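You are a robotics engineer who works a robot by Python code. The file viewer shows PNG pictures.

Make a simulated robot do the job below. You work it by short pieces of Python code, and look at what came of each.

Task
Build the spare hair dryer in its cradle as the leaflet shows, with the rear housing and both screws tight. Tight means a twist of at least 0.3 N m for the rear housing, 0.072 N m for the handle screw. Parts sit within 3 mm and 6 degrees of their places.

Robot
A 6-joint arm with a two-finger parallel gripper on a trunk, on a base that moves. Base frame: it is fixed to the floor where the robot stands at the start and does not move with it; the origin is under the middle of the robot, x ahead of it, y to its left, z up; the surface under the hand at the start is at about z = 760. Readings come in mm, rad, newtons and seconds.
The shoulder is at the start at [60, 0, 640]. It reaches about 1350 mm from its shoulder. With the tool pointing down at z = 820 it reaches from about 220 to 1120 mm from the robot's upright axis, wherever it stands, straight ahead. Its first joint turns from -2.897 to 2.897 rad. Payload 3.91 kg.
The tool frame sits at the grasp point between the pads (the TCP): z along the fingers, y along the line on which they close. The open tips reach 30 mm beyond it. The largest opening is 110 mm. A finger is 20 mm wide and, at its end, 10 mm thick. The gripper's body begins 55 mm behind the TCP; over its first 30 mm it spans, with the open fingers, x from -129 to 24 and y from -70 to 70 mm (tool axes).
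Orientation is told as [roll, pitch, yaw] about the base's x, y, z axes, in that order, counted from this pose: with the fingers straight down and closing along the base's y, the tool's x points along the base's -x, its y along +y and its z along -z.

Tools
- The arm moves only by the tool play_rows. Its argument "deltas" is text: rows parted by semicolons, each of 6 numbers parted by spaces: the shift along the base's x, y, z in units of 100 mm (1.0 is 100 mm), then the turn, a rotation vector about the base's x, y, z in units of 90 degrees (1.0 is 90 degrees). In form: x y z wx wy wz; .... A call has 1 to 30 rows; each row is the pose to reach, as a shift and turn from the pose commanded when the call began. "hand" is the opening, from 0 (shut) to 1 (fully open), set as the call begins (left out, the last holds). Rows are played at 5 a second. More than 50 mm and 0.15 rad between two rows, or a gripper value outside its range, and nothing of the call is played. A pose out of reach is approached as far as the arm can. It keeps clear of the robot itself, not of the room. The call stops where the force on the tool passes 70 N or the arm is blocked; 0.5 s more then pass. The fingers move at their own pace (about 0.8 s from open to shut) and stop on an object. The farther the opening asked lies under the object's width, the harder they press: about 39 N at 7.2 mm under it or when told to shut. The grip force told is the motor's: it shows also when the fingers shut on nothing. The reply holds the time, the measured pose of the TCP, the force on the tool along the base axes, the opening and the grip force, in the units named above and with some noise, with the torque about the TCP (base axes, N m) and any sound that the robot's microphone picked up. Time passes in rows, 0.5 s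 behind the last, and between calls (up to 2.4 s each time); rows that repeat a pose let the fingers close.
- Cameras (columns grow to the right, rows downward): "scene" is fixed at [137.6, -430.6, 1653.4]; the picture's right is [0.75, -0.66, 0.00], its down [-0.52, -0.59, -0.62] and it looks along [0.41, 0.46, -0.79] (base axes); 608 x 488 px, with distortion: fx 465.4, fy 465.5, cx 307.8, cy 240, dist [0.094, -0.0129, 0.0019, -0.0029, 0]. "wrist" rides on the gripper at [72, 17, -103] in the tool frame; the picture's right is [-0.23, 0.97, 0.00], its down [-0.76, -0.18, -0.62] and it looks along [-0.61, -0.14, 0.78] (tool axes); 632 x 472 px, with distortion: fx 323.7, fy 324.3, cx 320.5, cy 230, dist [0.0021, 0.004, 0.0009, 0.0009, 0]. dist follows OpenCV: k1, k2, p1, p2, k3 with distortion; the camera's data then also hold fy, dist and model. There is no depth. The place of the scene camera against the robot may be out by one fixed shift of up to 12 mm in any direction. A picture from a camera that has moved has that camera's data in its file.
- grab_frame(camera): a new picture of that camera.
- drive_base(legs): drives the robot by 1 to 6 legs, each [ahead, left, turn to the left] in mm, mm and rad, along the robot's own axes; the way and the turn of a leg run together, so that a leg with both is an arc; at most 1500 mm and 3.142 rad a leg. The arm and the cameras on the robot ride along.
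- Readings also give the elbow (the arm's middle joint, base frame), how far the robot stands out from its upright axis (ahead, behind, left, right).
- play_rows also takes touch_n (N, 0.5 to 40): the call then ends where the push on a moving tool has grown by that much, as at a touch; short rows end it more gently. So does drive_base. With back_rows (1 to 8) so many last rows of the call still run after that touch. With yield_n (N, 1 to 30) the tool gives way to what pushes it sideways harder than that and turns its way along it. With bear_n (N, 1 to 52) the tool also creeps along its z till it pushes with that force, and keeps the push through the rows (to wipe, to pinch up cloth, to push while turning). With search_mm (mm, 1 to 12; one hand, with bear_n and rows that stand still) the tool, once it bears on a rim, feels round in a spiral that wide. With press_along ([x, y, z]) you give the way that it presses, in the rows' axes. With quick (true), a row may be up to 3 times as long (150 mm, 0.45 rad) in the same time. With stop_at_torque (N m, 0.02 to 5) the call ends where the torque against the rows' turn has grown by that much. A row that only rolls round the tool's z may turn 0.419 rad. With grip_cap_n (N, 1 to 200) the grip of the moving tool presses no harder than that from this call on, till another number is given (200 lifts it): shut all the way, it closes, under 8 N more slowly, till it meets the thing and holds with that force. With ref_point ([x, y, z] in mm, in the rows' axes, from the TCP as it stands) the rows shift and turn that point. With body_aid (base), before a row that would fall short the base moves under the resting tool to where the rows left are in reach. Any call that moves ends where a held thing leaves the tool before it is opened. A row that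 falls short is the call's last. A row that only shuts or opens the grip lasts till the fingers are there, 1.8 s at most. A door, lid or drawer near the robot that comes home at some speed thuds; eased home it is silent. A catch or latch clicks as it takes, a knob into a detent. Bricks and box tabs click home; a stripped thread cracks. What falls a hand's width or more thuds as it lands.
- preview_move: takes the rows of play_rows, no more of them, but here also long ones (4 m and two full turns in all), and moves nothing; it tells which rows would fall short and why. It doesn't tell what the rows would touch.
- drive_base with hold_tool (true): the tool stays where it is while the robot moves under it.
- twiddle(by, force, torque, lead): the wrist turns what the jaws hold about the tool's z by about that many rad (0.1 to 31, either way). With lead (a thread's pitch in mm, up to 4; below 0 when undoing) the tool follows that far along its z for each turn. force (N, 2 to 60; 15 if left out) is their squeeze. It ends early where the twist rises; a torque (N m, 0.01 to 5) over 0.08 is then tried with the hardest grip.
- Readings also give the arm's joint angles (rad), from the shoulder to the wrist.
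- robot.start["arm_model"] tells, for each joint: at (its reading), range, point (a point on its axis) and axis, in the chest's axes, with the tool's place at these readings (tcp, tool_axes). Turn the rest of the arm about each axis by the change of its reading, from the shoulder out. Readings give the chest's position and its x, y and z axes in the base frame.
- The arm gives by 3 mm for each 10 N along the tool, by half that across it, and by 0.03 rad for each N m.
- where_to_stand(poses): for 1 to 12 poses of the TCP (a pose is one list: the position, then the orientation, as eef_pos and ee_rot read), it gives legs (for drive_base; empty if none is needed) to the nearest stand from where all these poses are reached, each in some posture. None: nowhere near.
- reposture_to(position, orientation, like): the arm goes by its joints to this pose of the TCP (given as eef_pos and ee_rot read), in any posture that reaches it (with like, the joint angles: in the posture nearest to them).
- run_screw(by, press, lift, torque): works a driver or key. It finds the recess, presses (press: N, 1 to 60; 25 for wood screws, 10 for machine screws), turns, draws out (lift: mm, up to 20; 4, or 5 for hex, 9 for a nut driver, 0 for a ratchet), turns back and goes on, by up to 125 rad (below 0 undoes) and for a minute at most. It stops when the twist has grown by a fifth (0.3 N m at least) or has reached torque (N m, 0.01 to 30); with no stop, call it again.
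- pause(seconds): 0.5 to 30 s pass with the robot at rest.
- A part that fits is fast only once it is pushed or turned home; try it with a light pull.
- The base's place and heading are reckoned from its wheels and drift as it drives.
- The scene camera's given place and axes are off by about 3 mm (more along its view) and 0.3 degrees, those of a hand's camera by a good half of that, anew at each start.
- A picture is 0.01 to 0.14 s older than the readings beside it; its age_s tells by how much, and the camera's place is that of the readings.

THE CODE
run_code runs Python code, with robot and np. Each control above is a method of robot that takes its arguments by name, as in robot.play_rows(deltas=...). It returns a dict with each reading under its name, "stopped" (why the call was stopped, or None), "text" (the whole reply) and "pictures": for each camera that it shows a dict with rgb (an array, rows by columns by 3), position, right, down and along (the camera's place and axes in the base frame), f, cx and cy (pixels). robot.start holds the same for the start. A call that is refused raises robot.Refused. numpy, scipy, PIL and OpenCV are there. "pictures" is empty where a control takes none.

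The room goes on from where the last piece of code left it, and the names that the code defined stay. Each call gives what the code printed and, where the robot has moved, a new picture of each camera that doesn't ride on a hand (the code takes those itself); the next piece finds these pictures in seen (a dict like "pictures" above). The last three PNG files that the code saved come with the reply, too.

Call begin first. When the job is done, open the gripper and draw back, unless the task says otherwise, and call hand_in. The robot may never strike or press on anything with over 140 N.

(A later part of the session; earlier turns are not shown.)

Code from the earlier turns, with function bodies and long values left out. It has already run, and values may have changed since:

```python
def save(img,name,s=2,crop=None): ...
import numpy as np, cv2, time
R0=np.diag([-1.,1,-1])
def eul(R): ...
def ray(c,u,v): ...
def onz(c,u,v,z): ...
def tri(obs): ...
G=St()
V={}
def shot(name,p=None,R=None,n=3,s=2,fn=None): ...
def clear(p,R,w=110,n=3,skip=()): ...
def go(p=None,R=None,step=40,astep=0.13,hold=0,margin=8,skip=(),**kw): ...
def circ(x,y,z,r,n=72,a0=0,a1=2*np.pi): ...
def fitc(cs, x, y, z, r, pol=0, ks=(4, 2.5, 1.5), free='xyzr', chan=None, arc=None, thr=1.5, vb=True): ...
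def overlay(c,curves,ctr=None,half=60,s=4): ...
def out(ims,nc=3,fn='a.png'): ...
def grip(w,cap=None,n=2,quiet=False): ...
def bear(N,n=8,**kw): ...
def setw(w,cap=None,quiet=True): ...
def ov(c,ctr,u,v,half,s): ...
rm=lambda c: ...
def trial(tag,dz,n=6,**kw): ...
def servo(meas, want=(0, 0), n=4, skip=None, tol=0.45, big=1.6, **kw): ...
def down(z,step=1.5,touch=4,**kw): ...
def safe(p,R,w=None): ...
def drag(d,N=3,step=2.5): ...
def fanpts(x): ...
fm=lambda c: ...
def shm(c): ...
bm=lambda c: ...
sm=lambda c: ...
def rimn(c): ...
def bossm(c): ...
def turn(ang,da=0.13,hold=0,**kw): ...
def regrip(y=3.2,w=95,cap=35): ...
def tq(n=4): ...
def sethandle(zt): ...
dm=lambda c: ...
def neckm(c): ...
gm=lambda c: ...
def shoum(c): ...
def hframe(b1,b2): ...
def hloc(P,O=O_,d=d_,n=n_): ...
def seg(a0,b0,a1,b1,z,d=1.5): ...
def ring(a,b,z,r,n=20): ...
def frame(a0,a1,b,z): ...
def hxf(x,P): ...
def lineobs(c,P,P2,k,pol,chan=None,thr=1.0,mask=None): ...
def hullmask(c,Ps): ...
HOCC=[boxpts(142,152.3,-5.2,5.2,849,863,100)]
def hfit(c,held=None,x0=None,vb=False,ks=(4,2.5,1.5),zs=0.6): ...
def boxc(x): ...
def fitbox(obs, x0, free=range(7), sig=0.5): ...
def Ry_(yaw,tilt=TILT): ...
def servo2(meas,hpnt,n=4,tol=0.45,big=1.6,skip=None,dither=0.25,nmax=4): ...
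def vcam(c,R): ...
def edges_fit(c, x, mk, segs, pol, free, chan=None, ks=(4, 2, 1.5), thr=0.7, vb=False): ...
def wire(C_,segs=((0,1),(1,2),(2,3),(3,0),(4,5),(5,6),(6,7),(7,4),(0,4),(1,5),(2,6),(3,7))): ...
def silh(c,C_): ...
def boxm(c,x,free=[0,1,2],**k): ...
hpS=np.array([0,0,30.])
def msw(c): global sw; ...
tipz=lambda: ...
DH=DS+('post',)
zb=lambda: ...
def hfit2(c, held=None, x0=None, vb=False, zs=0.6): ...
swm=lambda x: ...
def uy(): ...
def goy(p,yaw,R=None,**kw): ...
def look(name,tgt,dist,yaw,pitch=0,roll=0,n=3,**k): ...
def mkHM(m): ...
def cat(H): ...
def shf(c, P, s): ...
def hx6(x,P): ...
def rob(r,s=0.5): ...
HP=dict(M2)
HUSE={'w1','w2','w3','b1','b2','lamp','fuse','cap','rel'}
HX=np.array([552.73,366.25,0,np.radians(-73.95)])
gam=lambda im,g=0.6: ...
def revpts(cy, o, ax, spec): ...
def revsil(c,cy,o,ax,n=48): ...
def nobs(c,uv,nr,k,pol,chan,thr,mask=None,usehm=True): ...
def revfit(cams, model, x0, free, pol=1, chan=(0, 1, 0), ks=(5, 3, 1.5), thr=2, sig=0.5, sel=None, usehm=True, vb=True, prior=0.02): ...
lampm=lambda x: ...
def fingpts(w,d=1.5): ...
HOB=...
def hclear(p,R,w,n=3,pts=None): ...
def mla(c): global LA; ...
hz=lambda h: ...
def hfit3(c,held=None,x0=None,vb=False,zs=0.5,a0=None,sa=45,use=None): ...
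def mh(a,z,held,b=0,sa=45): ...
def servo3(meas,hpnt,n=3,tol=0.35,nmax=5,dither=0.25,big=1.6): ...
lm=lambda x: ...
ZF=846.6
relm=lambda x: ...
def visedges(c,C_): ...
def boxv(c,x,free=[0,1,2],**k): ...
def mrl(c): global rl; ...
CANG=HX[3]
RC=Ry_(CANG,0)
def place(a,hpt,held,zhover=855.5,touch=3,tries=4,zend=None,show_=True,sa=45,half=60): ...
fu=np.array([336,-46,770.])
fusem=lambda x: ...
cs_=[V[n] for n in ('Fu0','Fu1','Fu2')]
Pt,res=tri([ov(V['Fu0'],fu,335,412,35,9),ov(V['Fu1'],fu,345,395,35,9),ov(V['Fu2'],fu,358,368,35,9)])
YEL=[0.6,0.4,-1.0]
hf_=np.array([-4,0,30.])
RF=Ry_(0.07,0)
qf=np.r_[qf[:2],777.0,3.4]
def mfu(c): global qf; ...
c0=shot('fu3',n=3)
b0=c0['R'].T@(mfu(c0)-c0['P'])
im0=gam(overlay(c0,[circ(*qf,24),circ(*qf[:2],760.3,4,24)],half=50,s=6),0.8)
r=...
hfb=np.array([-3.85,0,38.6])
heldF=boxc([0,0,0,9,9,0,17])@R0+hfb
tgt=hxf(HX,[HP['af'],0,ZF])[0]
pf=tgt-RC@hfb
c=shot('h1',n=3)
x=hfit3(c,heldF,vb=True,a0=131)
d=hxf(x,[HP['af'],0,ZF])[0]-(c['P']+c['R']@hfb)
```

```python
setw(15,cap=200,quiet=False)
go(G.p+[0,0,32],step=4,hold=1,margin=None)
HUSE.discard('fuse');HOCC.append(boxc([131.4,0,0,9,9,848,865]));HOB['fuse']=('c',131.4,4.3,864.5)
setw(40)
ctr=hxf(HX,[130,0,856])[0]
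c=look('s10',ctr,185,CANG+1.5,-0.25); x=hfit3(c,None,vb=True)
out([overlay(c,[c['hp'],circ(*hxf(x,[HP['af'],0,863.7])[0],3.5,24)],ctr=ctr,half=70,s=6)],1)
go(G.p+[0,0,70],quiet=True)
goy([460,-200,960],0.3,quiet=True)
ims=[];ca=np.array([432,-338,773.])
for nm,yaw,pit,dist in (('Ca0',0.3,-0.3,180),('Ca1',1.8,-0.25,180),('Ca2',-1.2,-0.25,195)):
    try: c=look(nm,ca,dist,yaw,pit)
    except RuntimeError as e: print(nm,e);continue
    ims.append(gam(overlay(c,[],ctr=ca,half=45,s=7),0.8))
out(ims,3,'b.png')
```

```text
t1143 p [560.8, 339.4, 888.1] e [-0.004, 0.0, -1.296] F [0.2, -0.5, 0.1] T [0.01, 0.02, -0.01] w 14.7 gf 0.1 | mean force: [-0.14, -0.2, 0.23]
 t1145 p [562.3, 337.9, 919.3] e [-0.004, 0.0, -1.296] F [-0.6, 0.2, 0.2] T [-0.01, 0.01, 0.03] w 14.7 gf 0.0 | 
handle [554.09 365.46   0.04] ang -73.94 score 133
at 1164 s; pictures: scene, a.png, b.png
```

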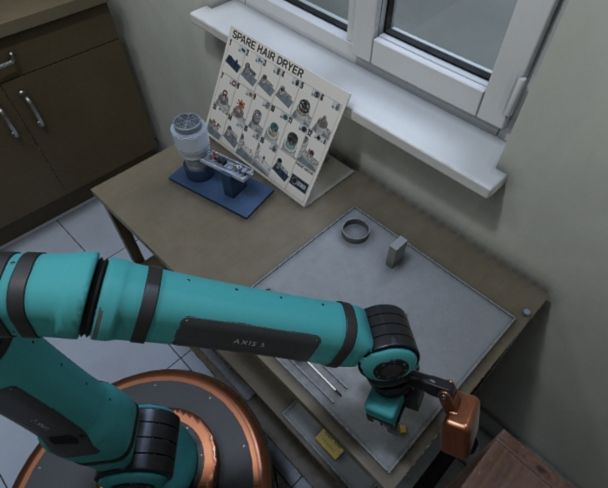

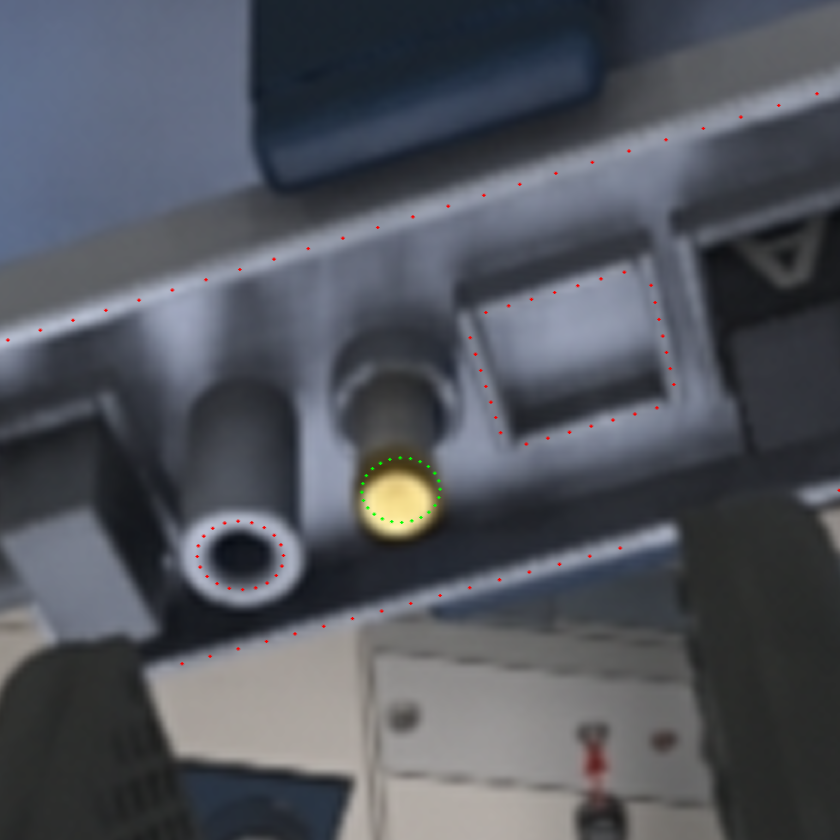

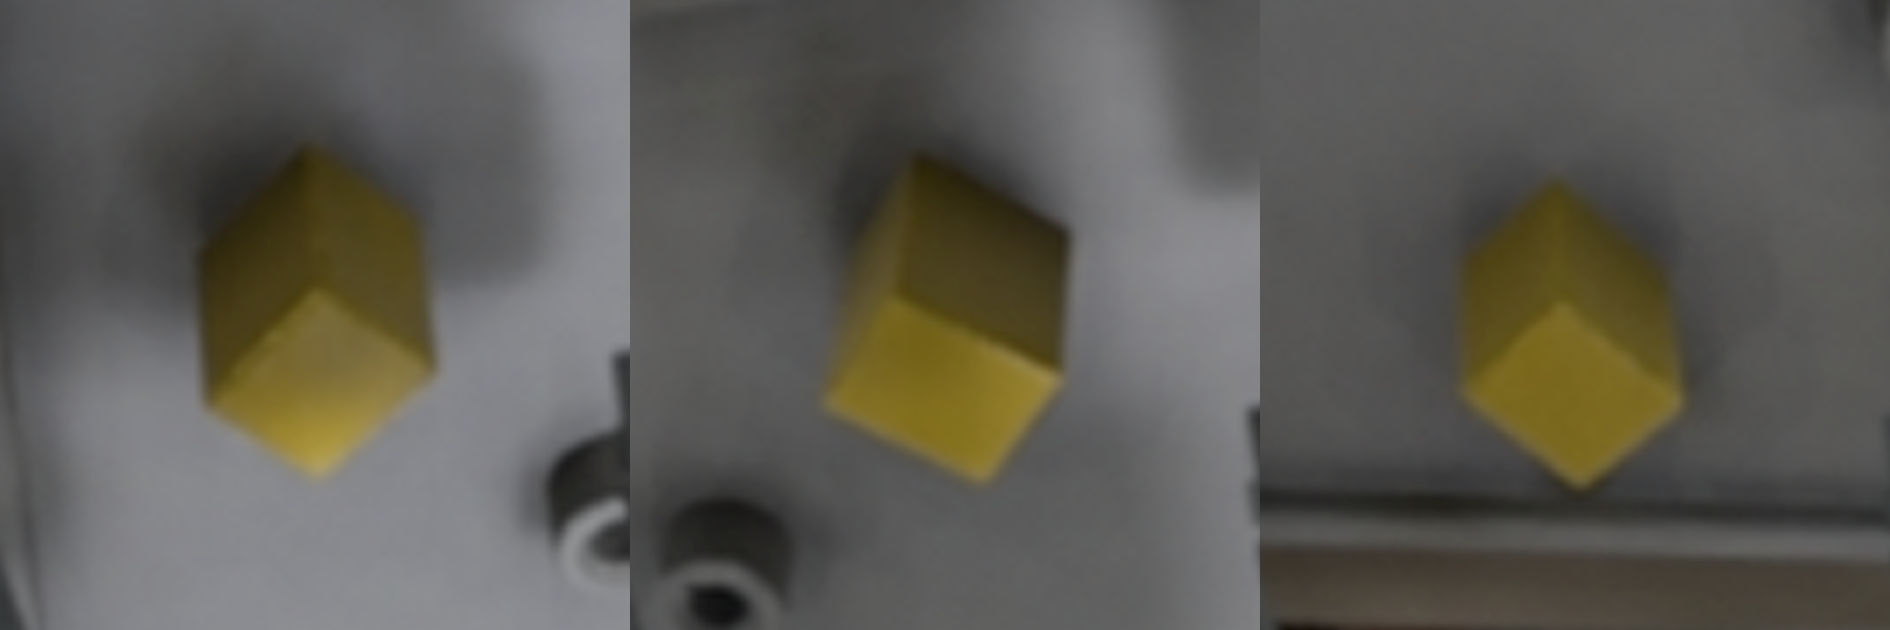

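```python
pts={'Ca0':([(316,287),(440,370),(320,483),(205,403)],[(311,142),(418,222),(198,258)]),'Ca1':([(265,294),(434,377),(355,488),(191,405)],[(286,150),(442,234)]),'Ca2':([(300,300),(426,403),(322,493),(200,393)],[(296,172),(408,273),(203,263)])}
obs=[]
for n_,(tp_,bt_) in pts.items():
    obs+=[ov(V[n_],ca,u,v,45,7)+(1,) for u,v in tp_]+[ov(V[n_],ca,u,v,45,7)+(0,) for u,v in bt_]
P4=np.array([onz(*o[:3],782) for o in obs[:4]]);print(P4);e=P4[3]-P4[0]
cp=fitbox(obs,[*P4.mean(0)[:2],np.arctan2(e[1],e[0]),14,12,765.3,782])
out([gam(overlay(V[n_],[wire(boxc(cp))],ctr=ca,half=45,s=7),0.8) for n_ in pts],3)
save(V['Ca0']['rgb'][:330],'b.png',2)
```

```text
[[ 422.01 -339.22  782.  ]
 [ 429.33 -329.49  782.  ]
 [ 440.82 -337.49  782.  ]
 [ 432.91 -346.67  782.  ]]
box [ 431.35 -338.41   -0.65   13.64   11.68  765.53  782.61] yaw deg -37.0 rms 0.36
at 1164 s; pictures: a.png, b.png
```

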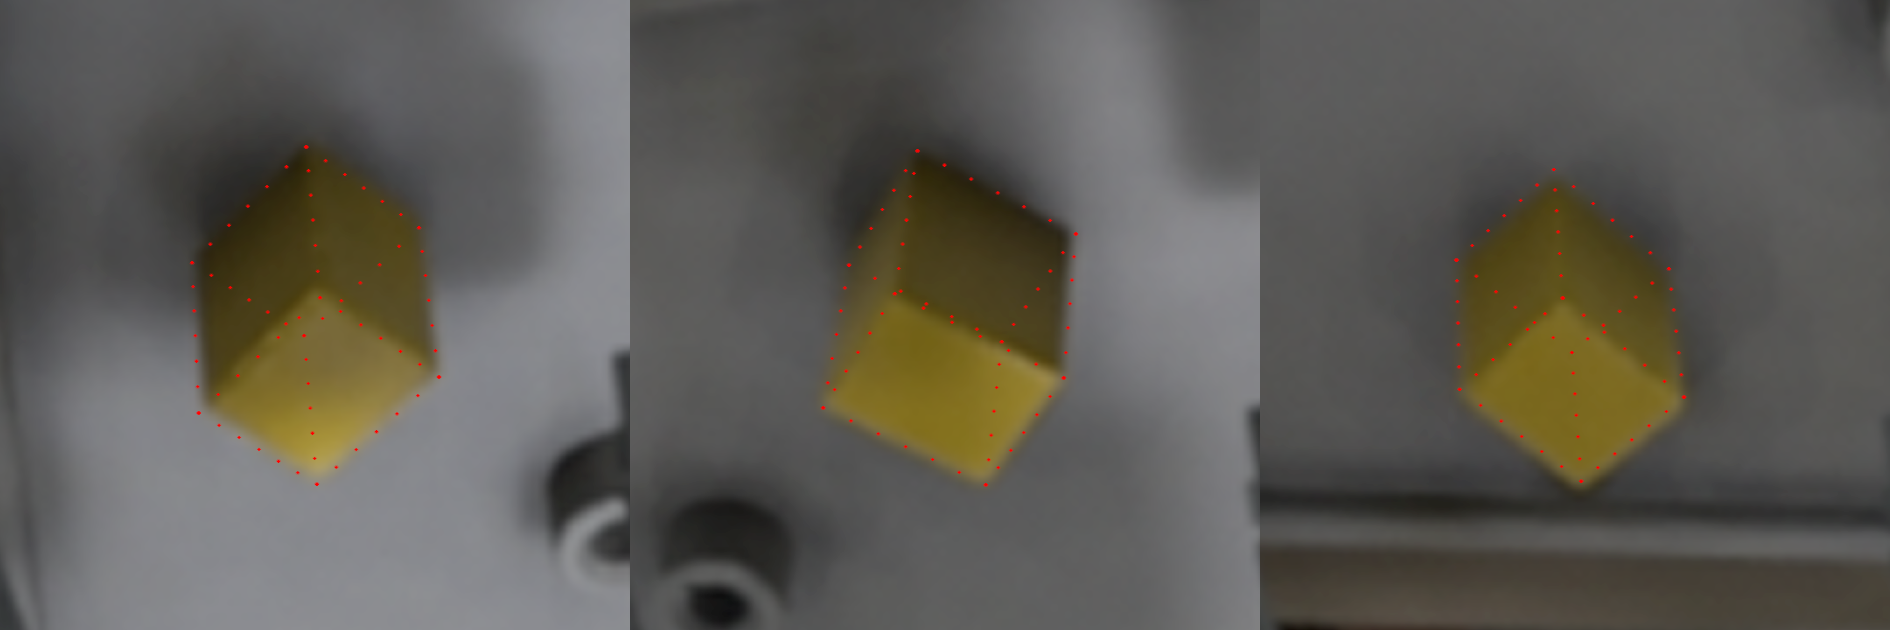

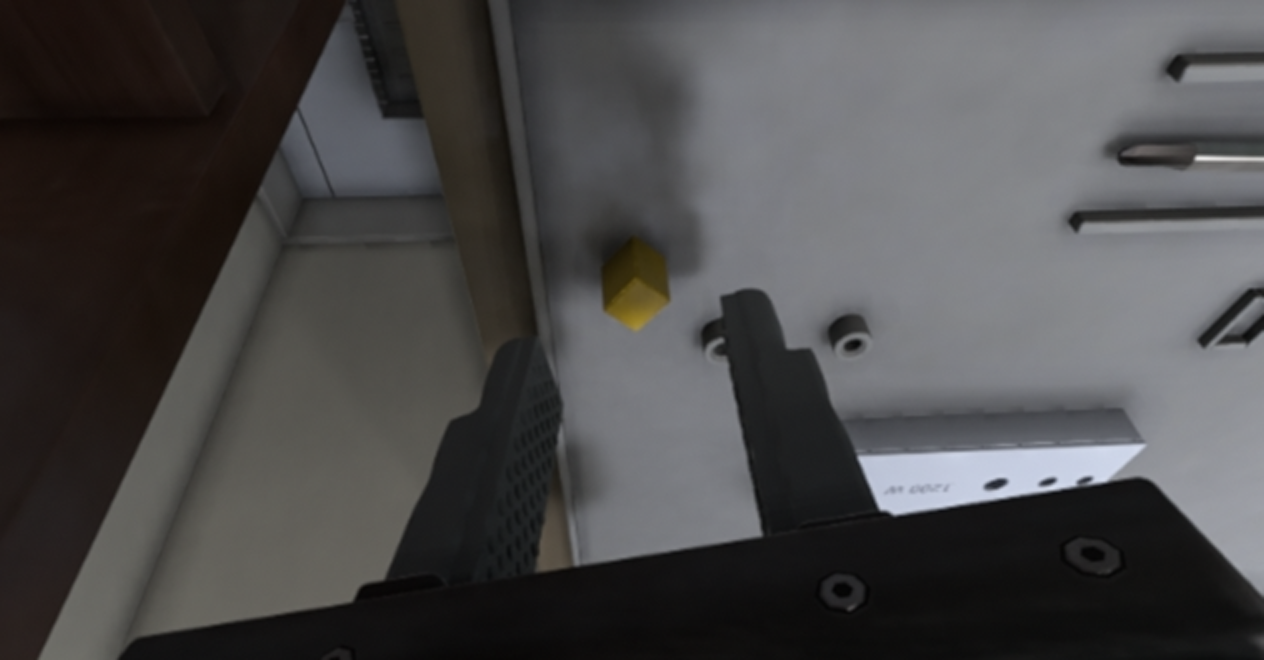

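```python
RK=Ry_(cp[2],0)
go(G.p+[0,0,20],quiet=True)
goy(np.r_[cp[:2],850],cp[2],RK,quiet=True)
setw(24)
go(np.r_[cp[:2],821],hold=1,quiet=True)
def mcp(c):
    global cp
    cp=boxm(c,cp,chan=[0.25,0.25,-0.9]); return np.r_[cp[:2],775]
c,d=servo3(mcp,hpS,n=3); print(cp)
im0=gam(overlay(c,[wire(boxc(cp))],half=50,s=6),0.8)
r=down(G.p[2]-(hz(hpS)-775.3),step=3,touch=3)
c0=shot('cp3',n=3);mcp(c0);b0=c0['R'].T@(np.r_[cp[:2],cp[5]]-c0['P']);print('foot in tool',b0,cp[2])
im1=gam(overlay(c0,[wire(boxc(cp))],half=50,s=6),0.8)
if abs(b0[1])<1.5 and not r['stopped']:
    r=setw(0,cap=22,quiet=False); r=grip(0,n=3)
    go(G.p+[0,0,40],step=8,hold=1)
    c=shot('cp4',n=3);v=vcam(c,G.R);b=G.R@[b0[0],0,b0[2]];xc_=np.r_[b[:2],eul(G.R)[2],cp[3:5],b[2],b[2]+17]
    xc_=edges_fit(v,xc_,boxc,[(1,2),(5,6),(4,7)],0,[0,1],vb=True,thr=0.5);hcb=G.R.T@np.r_[xc_[:2],xc_[5]];print(hcb)
    out([im0,im1,gam(overlay(v,[wire(boxc(xc_))],half=50,s=6),0.8)],3)
else: out([im0,im1],2)
```

```text
servo [ -1.03   0.07 -14.76] [  0.55  -0.17 -16.24] [ -0.13  -0.73 -15.89] [ -0.15  -0.83 -15.84] [  0.24   0.18 -15.17]
[ 430.25 -338.06   -0.72   13.64   11.68  765.53  782.61]
 t1172 p [431.1, -338.9, 803.7] e [0.004, 0.003, -0.645] F [0.4, 0.7, 0.5] T [-0.04, 0.01, -0.03] w 23.8 gf 0.0 | 
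foot in tool [ 0.37  0.52 38.47] -0.7121865063210093
 t1173 p [430.8, -338.9, 803.8] e [0.003, 0.004, -0.643] F [0.2, -0.6, -0.2] T [0.02, 0.02, 0.01] w 11.0 gf 19.1 | mean force: [0.04, -0.19, 0.12]
 t1175 p [431.3, -338.8, 803.5] e [0.003, 0.004, -0.643] F [0.5, 0.3, 0.1] T [0.0, 0.01, -0.02] w 11.0 gf 18.9 | mean force: [-0.08, 0.03, 0.38]
 t1177 p [430.5, -339.0, 844.5] e [0.004, 0.004, -0.643] F [0.7, -0.2, 0.0] T [0.03, -0.03, 0.01] w 11.0 gf 19.5 | 
fit [ -0.13   0.34  -0.64  13.64  11.68 -38.47 -21.47] n 14 mad 0.42
[ 0.22  0.1  38.47]
at 1177 s; pictures: scene, a.png
```

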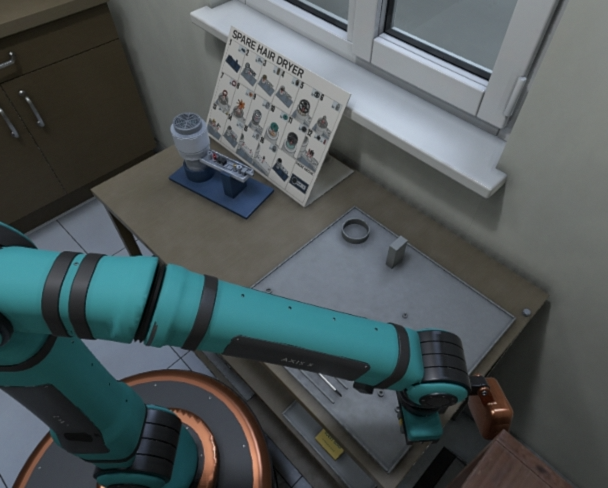

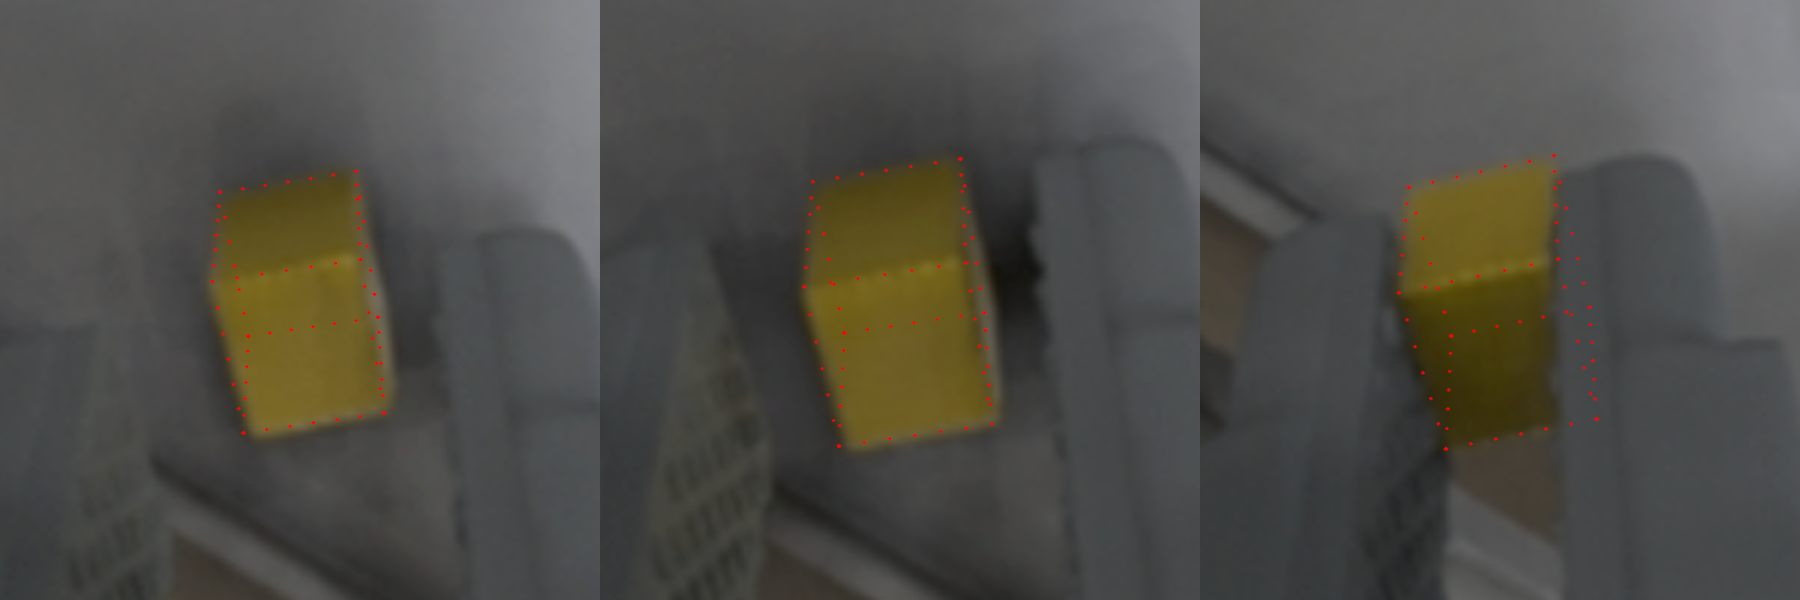

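```python
hcb=np.array([0.25,0,38.6]);heldC=boxc([0,0,0,15,13,0,17.5])@R0+hcb
tgt=hxf(HX,[HP['ac'],0,ZF])[0];pf=tgt-RC@hcb
print(hclear(pf,RC,11),hclear(pf,RC,17),clear(pf,RC,22,2,skip=('fing',)))
go([450,-250,980],quiet=True)
go([520,250,1010],RC,quiet=True)
go(pf+[0,0,110],RC,quiet=True)
go(pf+[0,0,40],RC,step=20,hold=2,skip=DH+('tail',),quiet=True)
def toH(x,P):
    c_,s_=np.cos(x[3]),np.sin(x[3]);d=np.atleast_2d(P)[:,:2]-x[:2];return np.c_[d[:,0]*c_+d[:,1]*s_+100,-d[:,0]*s_+d[:,1]*c_]
c=shot('h1',n=3); x=hfit3(c,heldC,vb=True,a0=110)
qp=fitc([c],*hxf(x,[89.3,0,875.5])[0],2.8,pol=-1,free='xyr');print('pin in handle',toH(x,qp))
d=hxf(x,[HP['ac'],0,ZF])[0]-(c['P']+c['R']@hcb); print(d)
save(overlay(c,[c['hp'],heldC@c['R'].T+c['P'],circ(*qp,20)],ctr=tgt,half=110,s=4),'b.png',1)
```

```text
[(2.9, 'sw'), (3.2, 'wl'), (3.2, 'wr')] [(0.2, 'wl'), (0.2, 'wr'), (3.0, 'sw')] [(42.2, 'cam', 'grille'), (46.2, 'body', 'dryer')]
handle [552.49 365.49   0.04] ang -73.79 score 71
circle [549.66 375.57 875.54   2.56] n 67 mad 0.21
pin in handle [[89.53  0.09]]
[  1.82  -0.93 -38.8 ]
at 1185 s; pictures: scene, b.png
```

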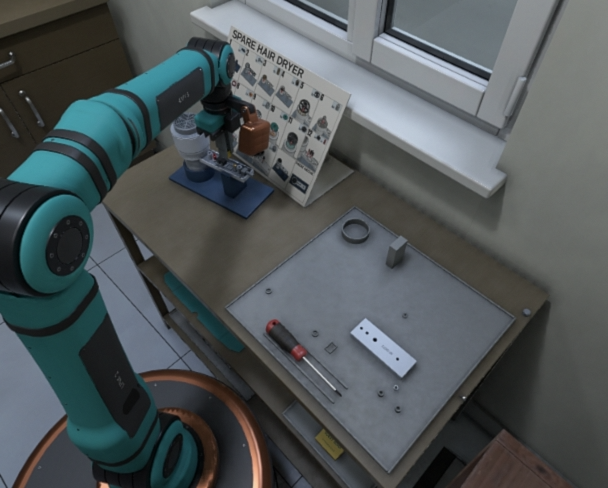

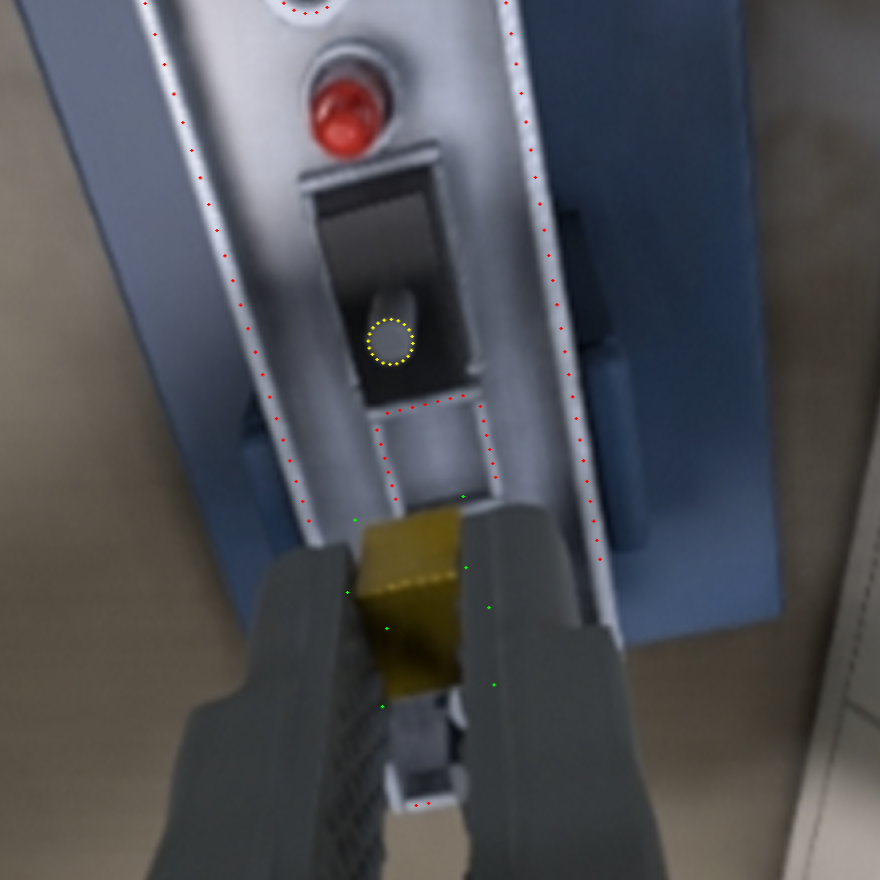

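```python
HUSE.add('sw');HOCC[1]=boxc([89.4,0,0,23,13,852,862]);
go(G.p+[1.5,-0.8,-15],step=8,margin=None,quiet=True,hold=1)
z=place(HP['ac'],hcb,heldC,zhover=857,touch=3,tries=3,half=70)
c=V['h3'];qp=fitc([c],*hxf(c['hx'],[89.5,0,875.5])[0],2.6,pol=-1,free='xy');print('pin in handle',toH(c['hx'],qp))
```

```text
servo [-0.09  0.11 -9.99] [ -0.05   0.6  -10.53] [ 0.41 -0.04 -9.64]
 t1192 p [557.0, 352.8, 889.8] e [0.001, 0.0, -1.291] F [0.4, 0.2, 0.0] T [-0.02, -0.04, -0.04] w 11.0 gf 18.8 | stopped in row 8: TOUCH
  off [ 0.85 -0.43] foot z 851.0 stopped
 t1195 p [558.1, 351.6, 885.4] e [-0.001, 0.0, -1.291] F [-0.3, 0.2, 1.1] T [0.02, 0.03, 0.02] w 11.0 gf 19.7 | stopped in row 7: TOUCH
  off [ 0.4  -0.28] foot z 847.4 stopped
circle [550.49 376.88 875.55   2.6 ] n 67 mad 0.26
pin in handle [[89.56 -0.26]]
at 1195 s; pictures: scene, a.png
```

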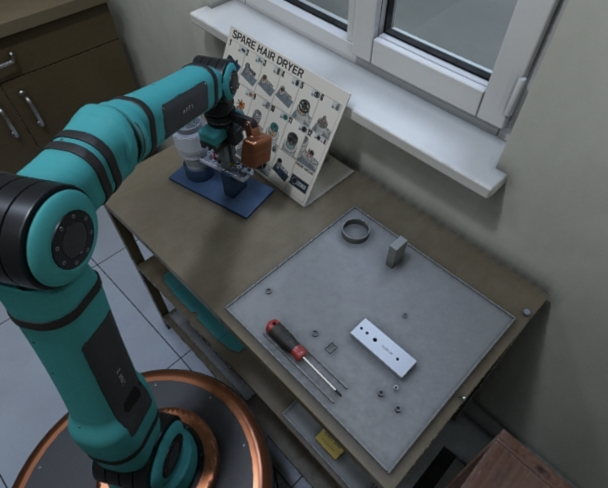

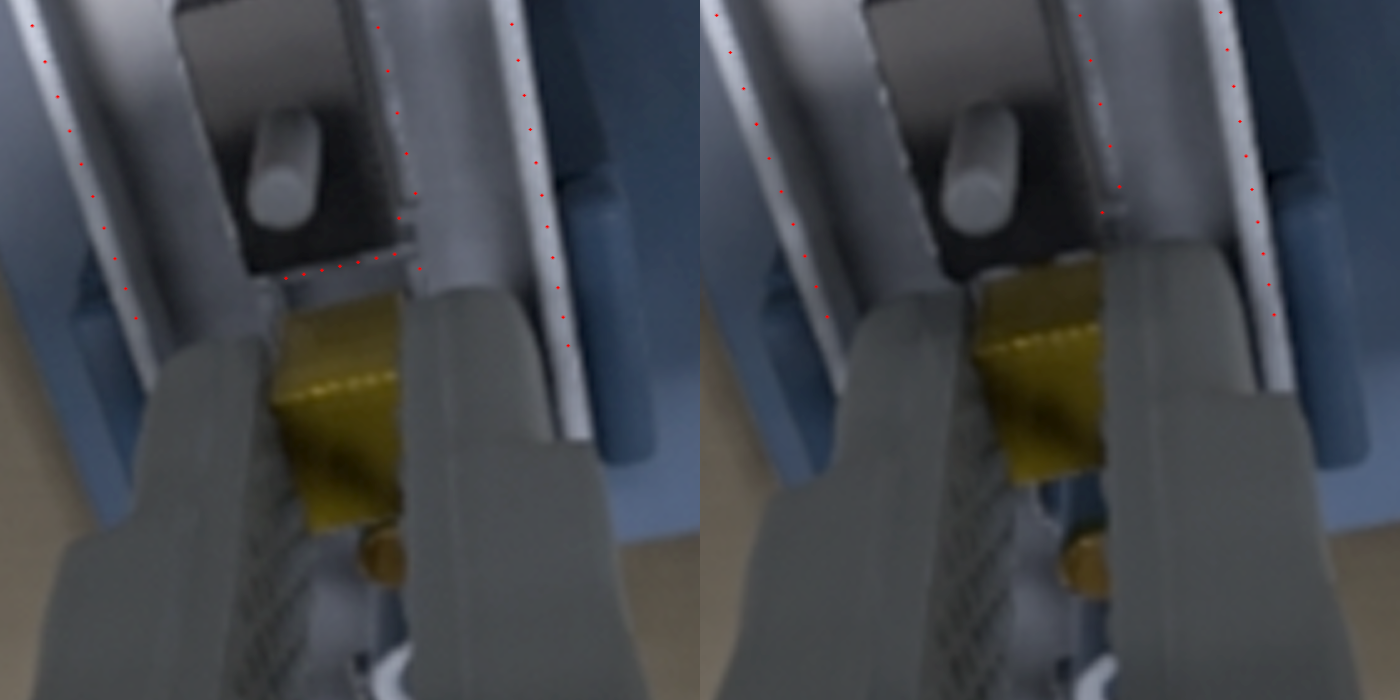

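```python
r=bear(5,n=6); print(np.array(r['eef_pos'])+G.R@hcb)
go(G.p+[0,0,1.0],margin=None,quiet=True)
setw(16.5,cap=200,quiet=False)
go(G.p+[0,0,40],step=4,hold=1,margin=None)
HOCC.append(boxc([114.4,0,0,14,12,852,864.5]));HOB['cap']=('b',[107,-6.5,840],[122,6.5,865])
setw(70)
ims=[]
for nm,a,yaw,pit,dist in (('s11',115,CANG+1.5,-0.45,200),('s12',115,CANG+2.4,-0.2,200),('s13',115,CANG+4.6,-0.1,200)):
    ctr=hxf(HX,[a,0,856])[0]
    try: c=look(nm,ctr,dist,yaw,pit)
    except RuntimeError as e: print(nm,e);continue
    x=hfit3(c,None,vb=True)
    ims.append(gam(overlay(c,[],ctr=ctr,half=110,s=4),0.8))
out(ims,2)
```

```text
t1196 p [557.8, 351.2, 885.4] e [-0.001, 0.0, -1.291] F [-0.6, -0.4, 5.0] T [0.0, 0.04, 0.0] w 11.0 gf 18.8 | mean force: [-0.15, 0.14, 4.02]
[557.69 351.43 846.8 ]
 t1198 p [557.6, 351.3, 885.3] e [-0.004, 0.001, -1.29] F [-1.0, 0.5, 0.0] T [-0.02, 0.02, -0.03] w 16.0 gf 0.1 | mean force: [-0.48, -0.1, 0.49]
 t1200 p [558.6, 351.7, 924.5] e [-0.002, 0.0, -1.29] F [0.5, -0.8, 0.3] T [0.04, -0.01, -0.03] w 16.1 gf 0.0 | 
handle [552.74 366.39  -0.04] ang -73.82 score 128
handle [553.21 367.1   -0.03] ang -73.73 score 117
handle [552.92 366.53  -0.01] ang -73.93 score 139
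at 1211 s; pictures: scene, a.png
```

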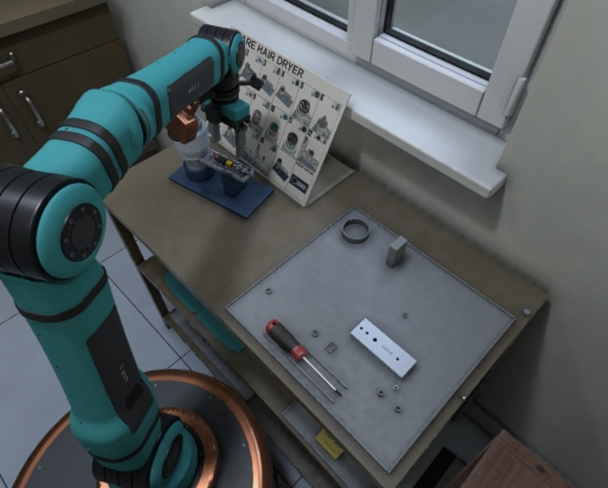

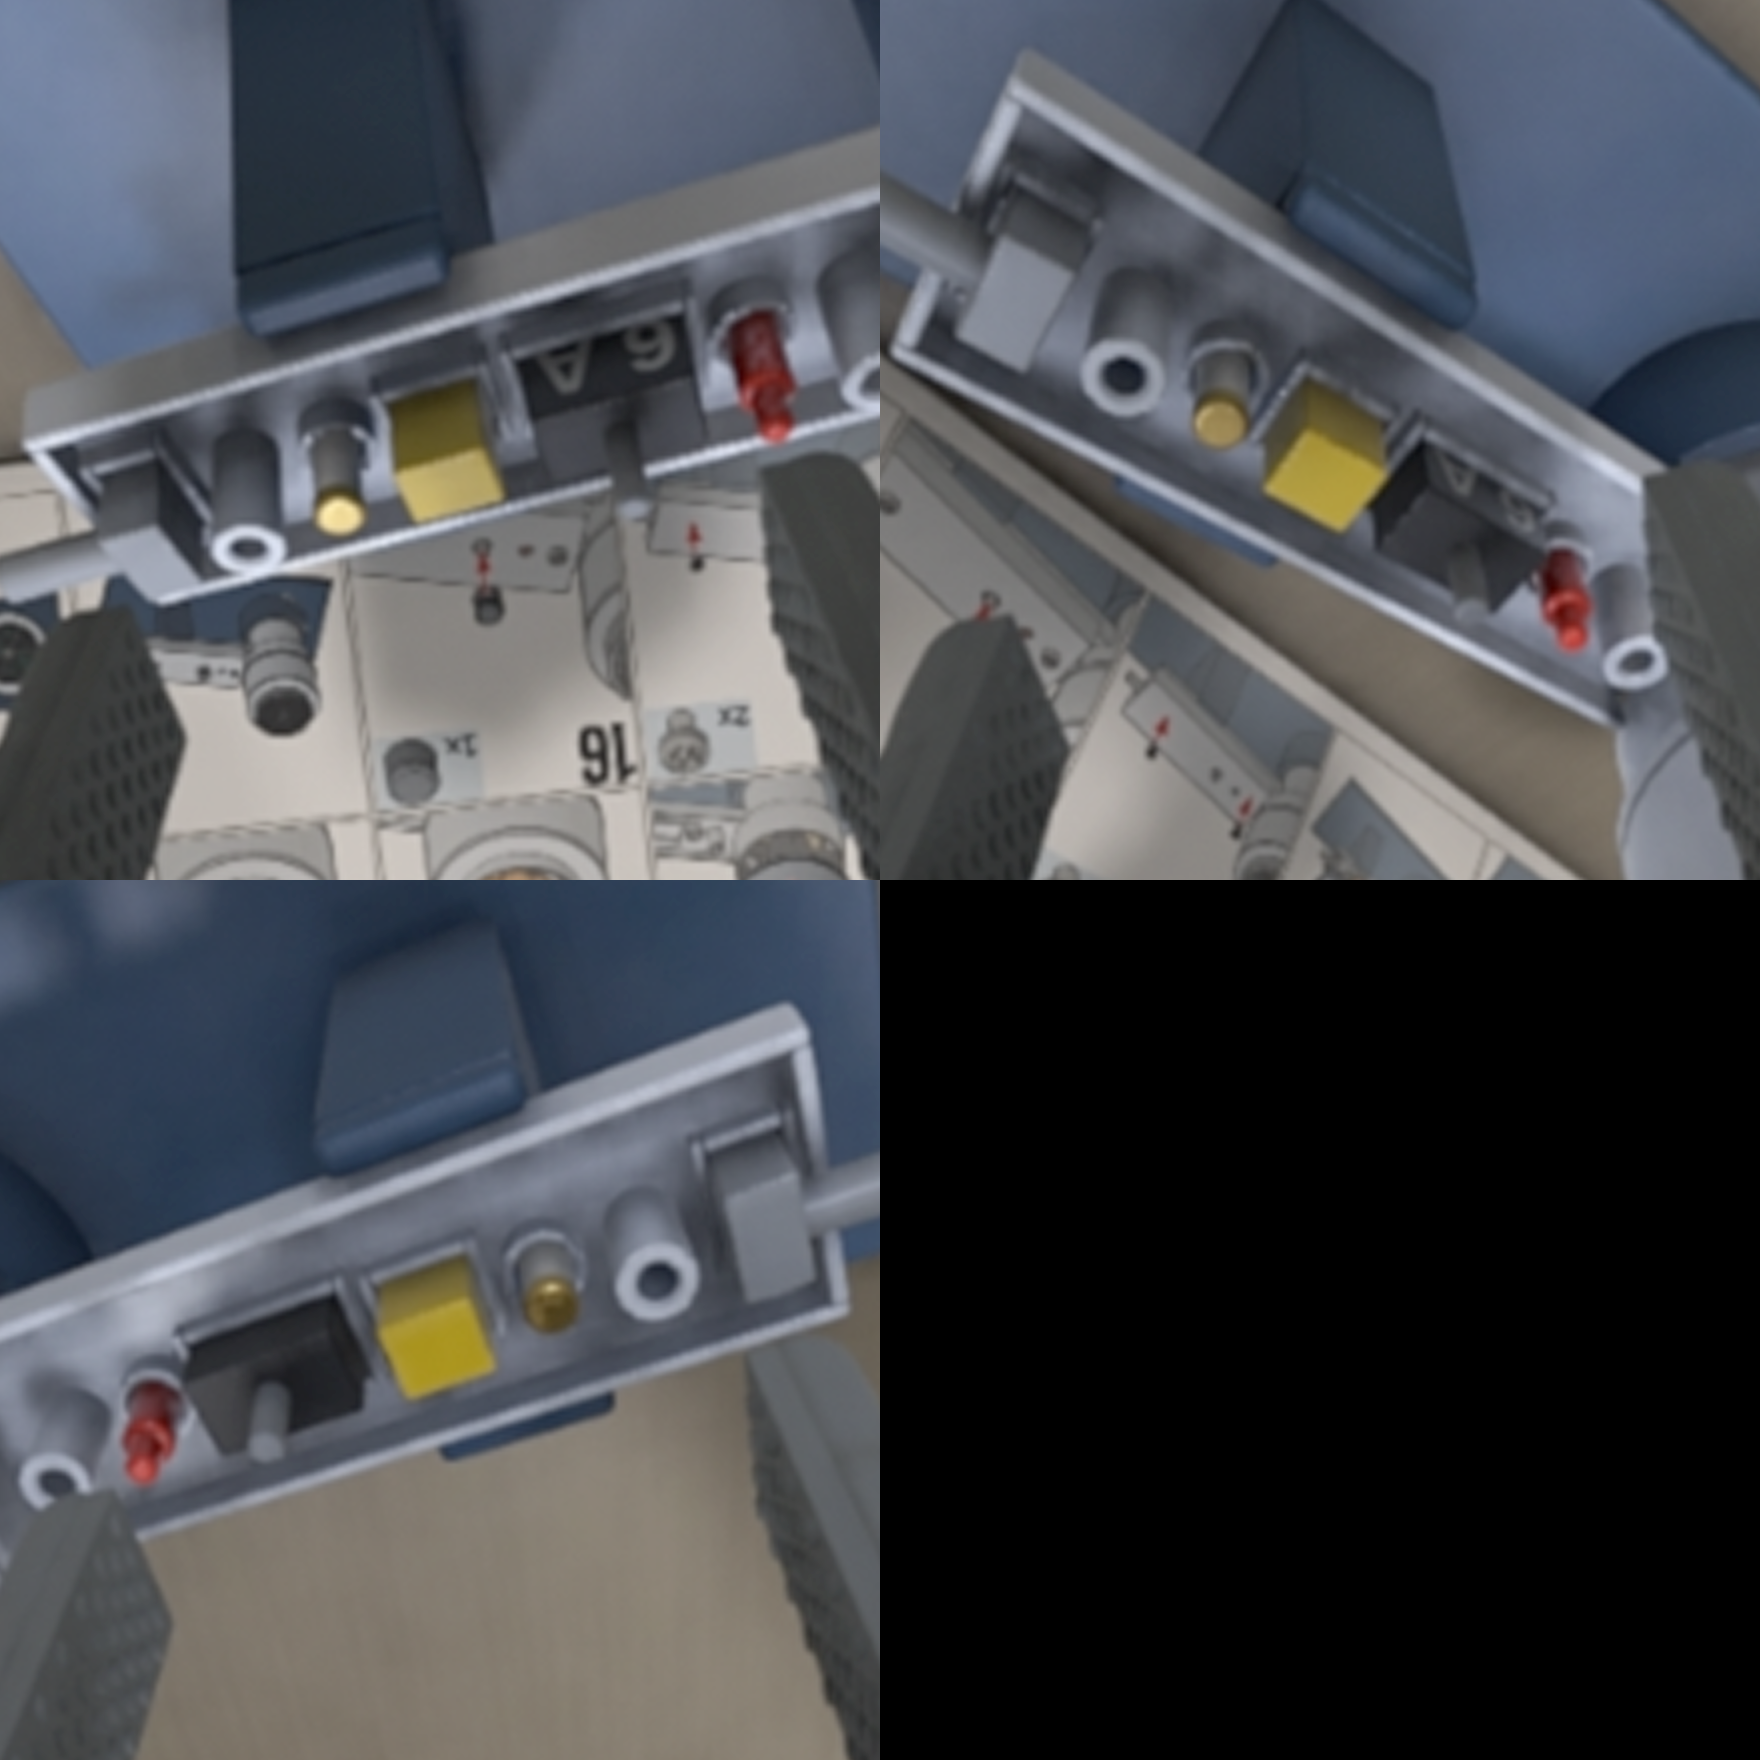

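```python
ctr=hxf(HX,[115,0,856])[0]
def triH(obs):
    A=np.zeros((3,3));b=np.zeros(3)
    for c,u,v in obs:
        o,d=ray(c,u,v);x=c['hx'];oo=np.r_[toH(x,o)[0],o[2]-x[2]];o2=o+d*100;dd=(np.r_[toH(x,o2)[0],o2[2]-x[2]]-oo)/100
        M=np.eye(3)-np.outer(dd,dd);A+=M;b+=M@oo
    return np.linalg.solve(A,b)
D={'fuse':[(341,514),(340,425),(551,425)],'lamp':[(778,428),(694,634),(143,588)],'pin':[(632,507),(590,608),(267,565)],'b2':[(248,548),(244,375),(657,400)],'cap':[(450,487),(443,474),(437,470)]}
for k,L_ in D.items(): print(k,triH([ov(V[n],ctr,u,v,110,4) for n,(u,v) in zip(('s11','s12','s13'),L_)]))
print('b1',triH([ov(V['s12'],ctr,756,662,110,4),ov(V['s13'],ctr,54,603,110,4)]))
go(G.p+[0,0,70],quiet=True)
goy([520,100,1000],1.6,quiet=True)
ims=[];cv_=np.array([520,-210,775.])
for nm,tg,yaw,pit,dist in (('Cv0',cv_,1.6,-0.1,230),('Cv1',cv_,0.1,-0.3,215),('Cv2',cv_+[-3,35,0],-1.45,-0.35,200),('Cv3',cv_+[3,-45,0],1.5,-0.5,190)):
    try: c=look(nm,tg,dist,yaw,pit)
    except RuntimeError as e: print(nm,e);continue
    ims.append(overlay(c,[],ctr=tg,half=125,s=3.5))
out(ims,2)
```

```text
fuse [131.63   0.57 864.2 ]
lamp [ 68.41  -0.4  869.93]
pin [ 89.48   0.4  876.33]
b2 [146.4    0.05 866.21]
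cap [114.84  -0.17 864.57]
b1 [ 53.31   0.18 866.48]
at 1230 s; pictures: scene, a.png
```

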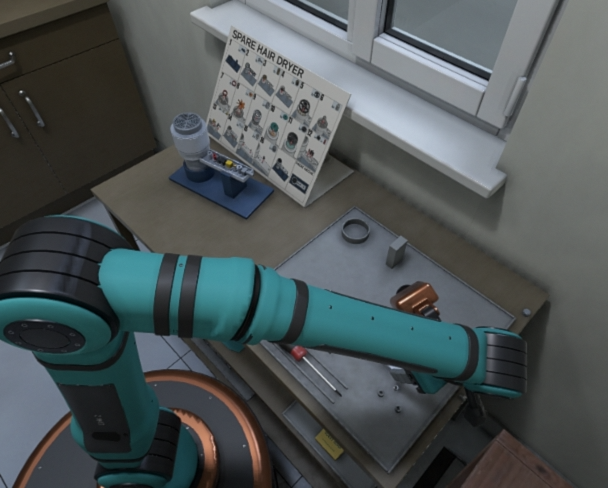

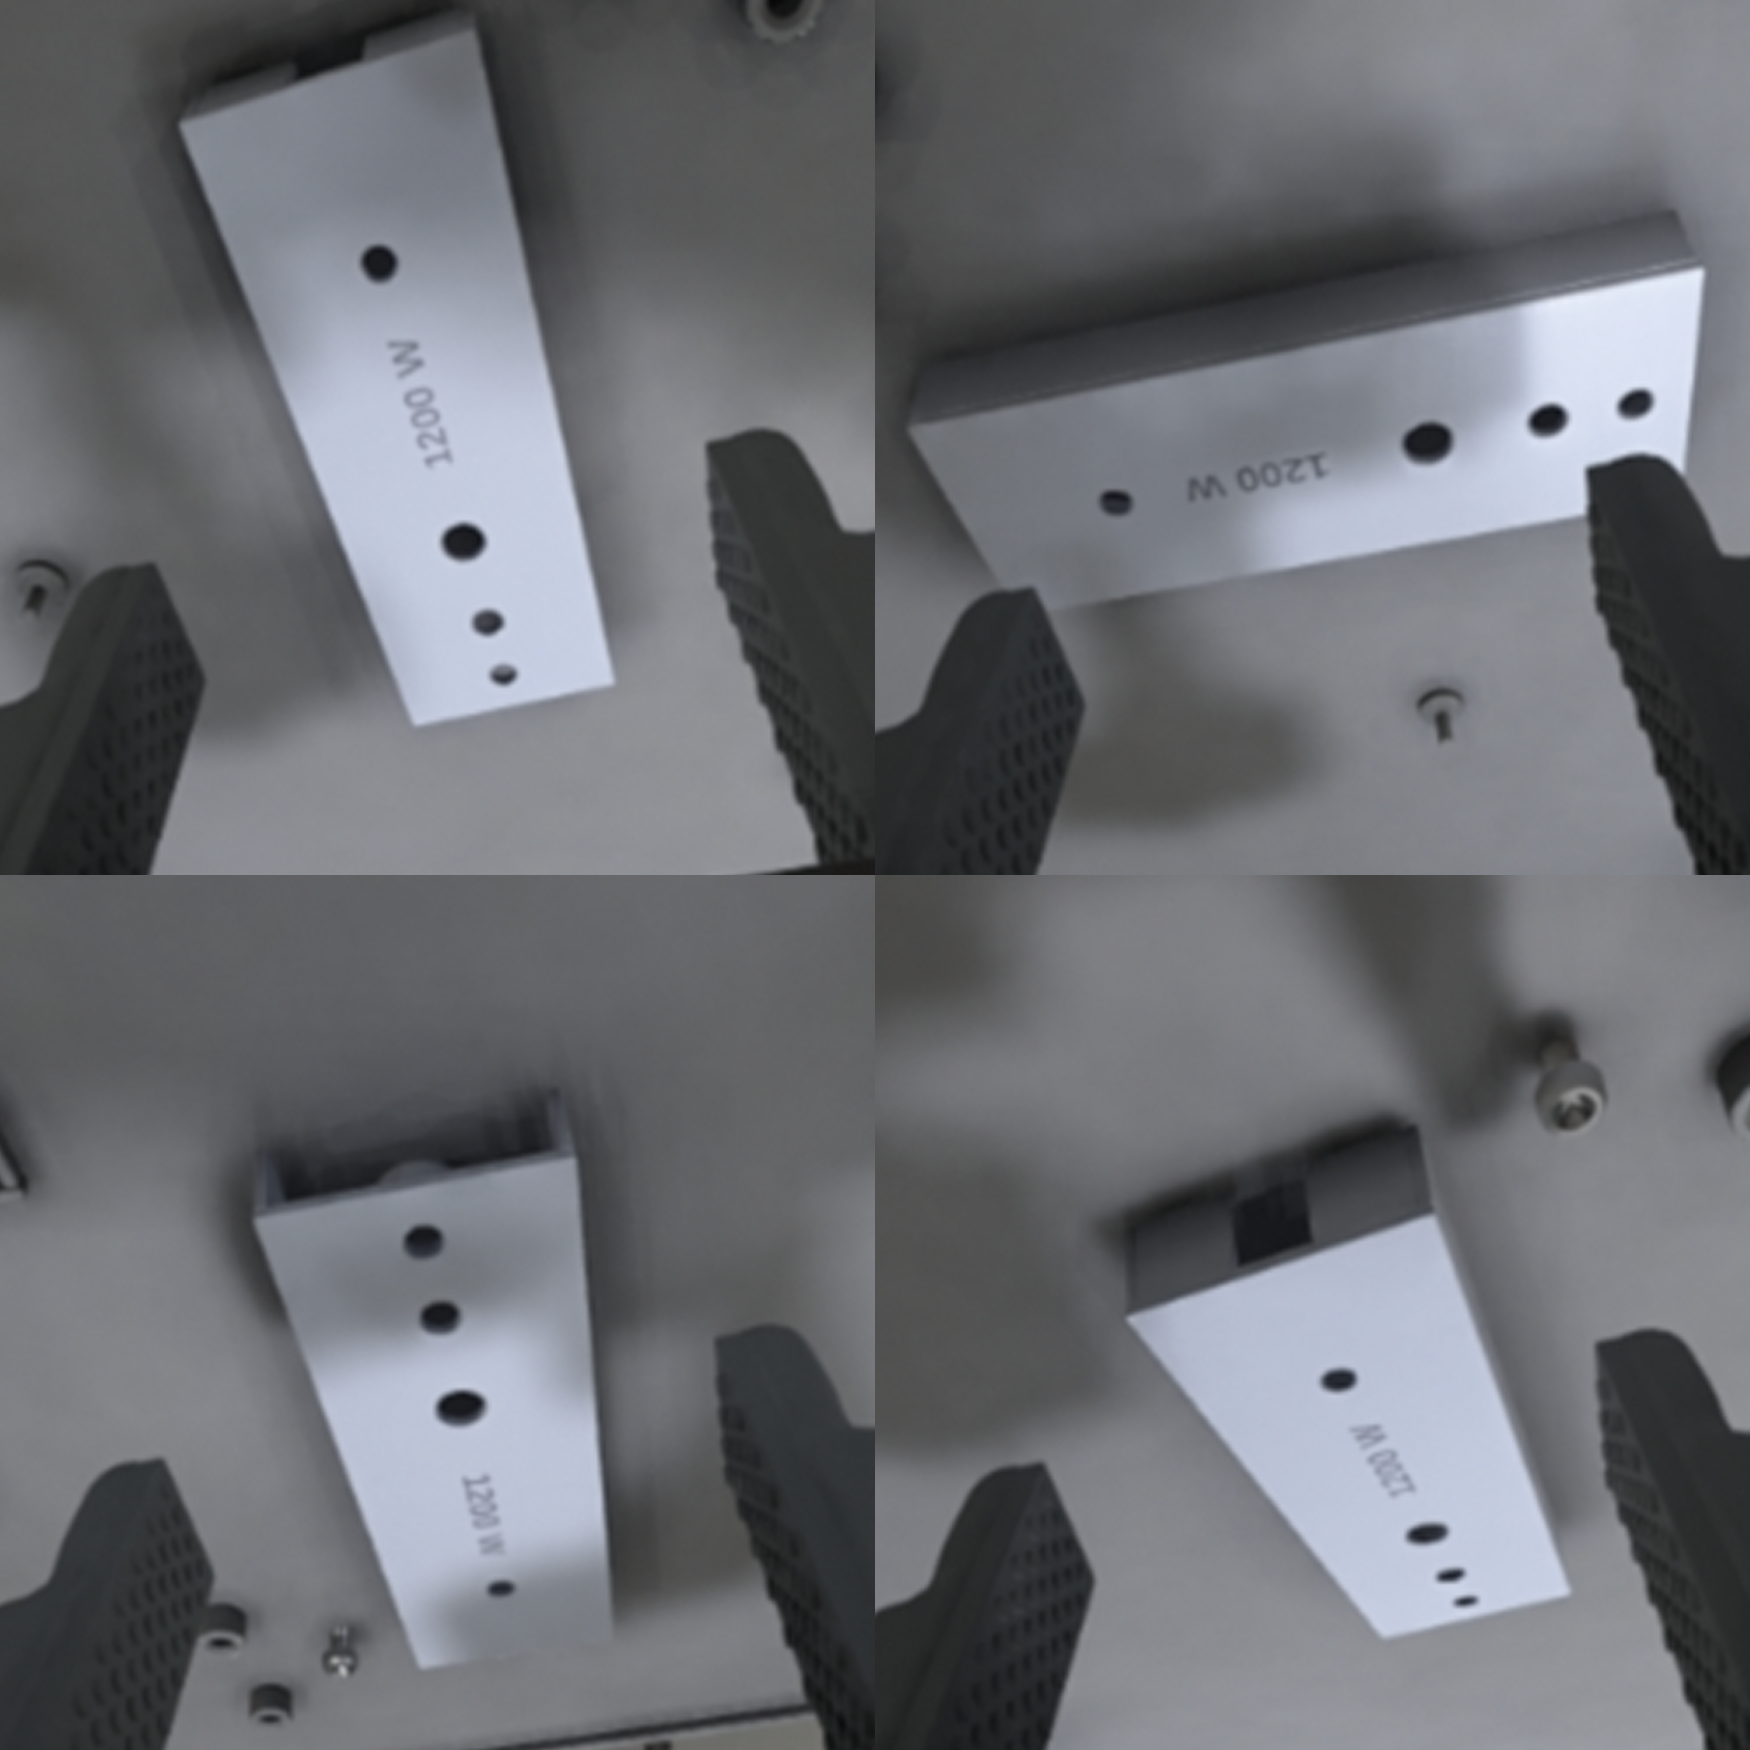

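```python
tg={'Cv0':cv_,'Cv1':cv_,'Cv2':cv_+[-3,35,0],'Cv3':cv_+[3,-45,0]}
pts={'Cv0':([(179,125),(476,25),(615,684),(415,726)],[]),'Cv1':([(32,429),(829,267)],[(48,364),(799,209)]),'Cv2':([(254,344),(578,282),(420,794),(613,765)],[(258,277),(563,215)]),'Cv3':([(251,442),(560,337),(696,717),(507,764)],[(255,352),(542,250)])}
obs=[]
for n_,(tp_,bt_) in pts.items():
    obs+=[ov(V[n_],tg[n_],u,v,125,3.5)+(1,) for u,v in tp_]+[ov(V[n_],tg[n_],u,v,125,3.5)+(0,) for u,v in bt_]
cv=fitbox(obs,[520.5,-210,-1.5,130,44,765.3,780])
H_={'s1':[(503,674),(760,403),(423,366),(591,726)],'lamp':[(487,622),(673,420),(440,442),(576,700)],'pin':[(463,541),(552,442),(460,532),(552,658)],'s2':[(379,263),(241,502),(500,713),(464,505)]}
ex=np.array([np.cos(cv[2]),np.sin(cv[2])]);ey=np.array([-ex[1],ex[0]])
for k,L_ in H_.items():
    P_,res=tri([ov(V[n],tg[n],u,v,125,3.5) for n,(u,v) in zip(tg,L_)]);q=fitc([V[n] for n in tg],*P_[:2],cv[6],3,pol=1,free='xyr',vb=False);print(k,P_,q,'along %.2f across %.2f'%((q[:2]-cv[:2])@ex,(q[:2]-cv[:2])@ey))
go(G.p+[0,0,50],quiet=True)
tg4=np.r_[cv[:2]-ex*60,772]
c=look('Cv4',tg4,175,-1.35,-0.85)
out([gam(overlay(c,[],ctr=tg4,half=60,s=7),0.6)],1)
```

```text
box [ 519.82 -210.2    -1.51  130.71   46.83  766.11  782.85] yaw deg -86.4 rms 0.46
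s1 [ 516.22 -154.07  782.69] [ 516.34 -154.13  782.85    2.88] along -56.18 across 0.08
lamp [ 517.22 -169.02  782.67] [ 517.26 -169.1   782.85    3.21] along -41.18 across 0.05
pin [ 518.54 -190.1   782.51] [ 518.6  -190.1   782.85    4.28] along -20.14 across 0.06
s2 [ 522.17 -247.02  782.71] [ 522.2  -247.06  782.85    2.85] along 36.93 across 0.04
at 1238 s; pictures: scene, a.png
```

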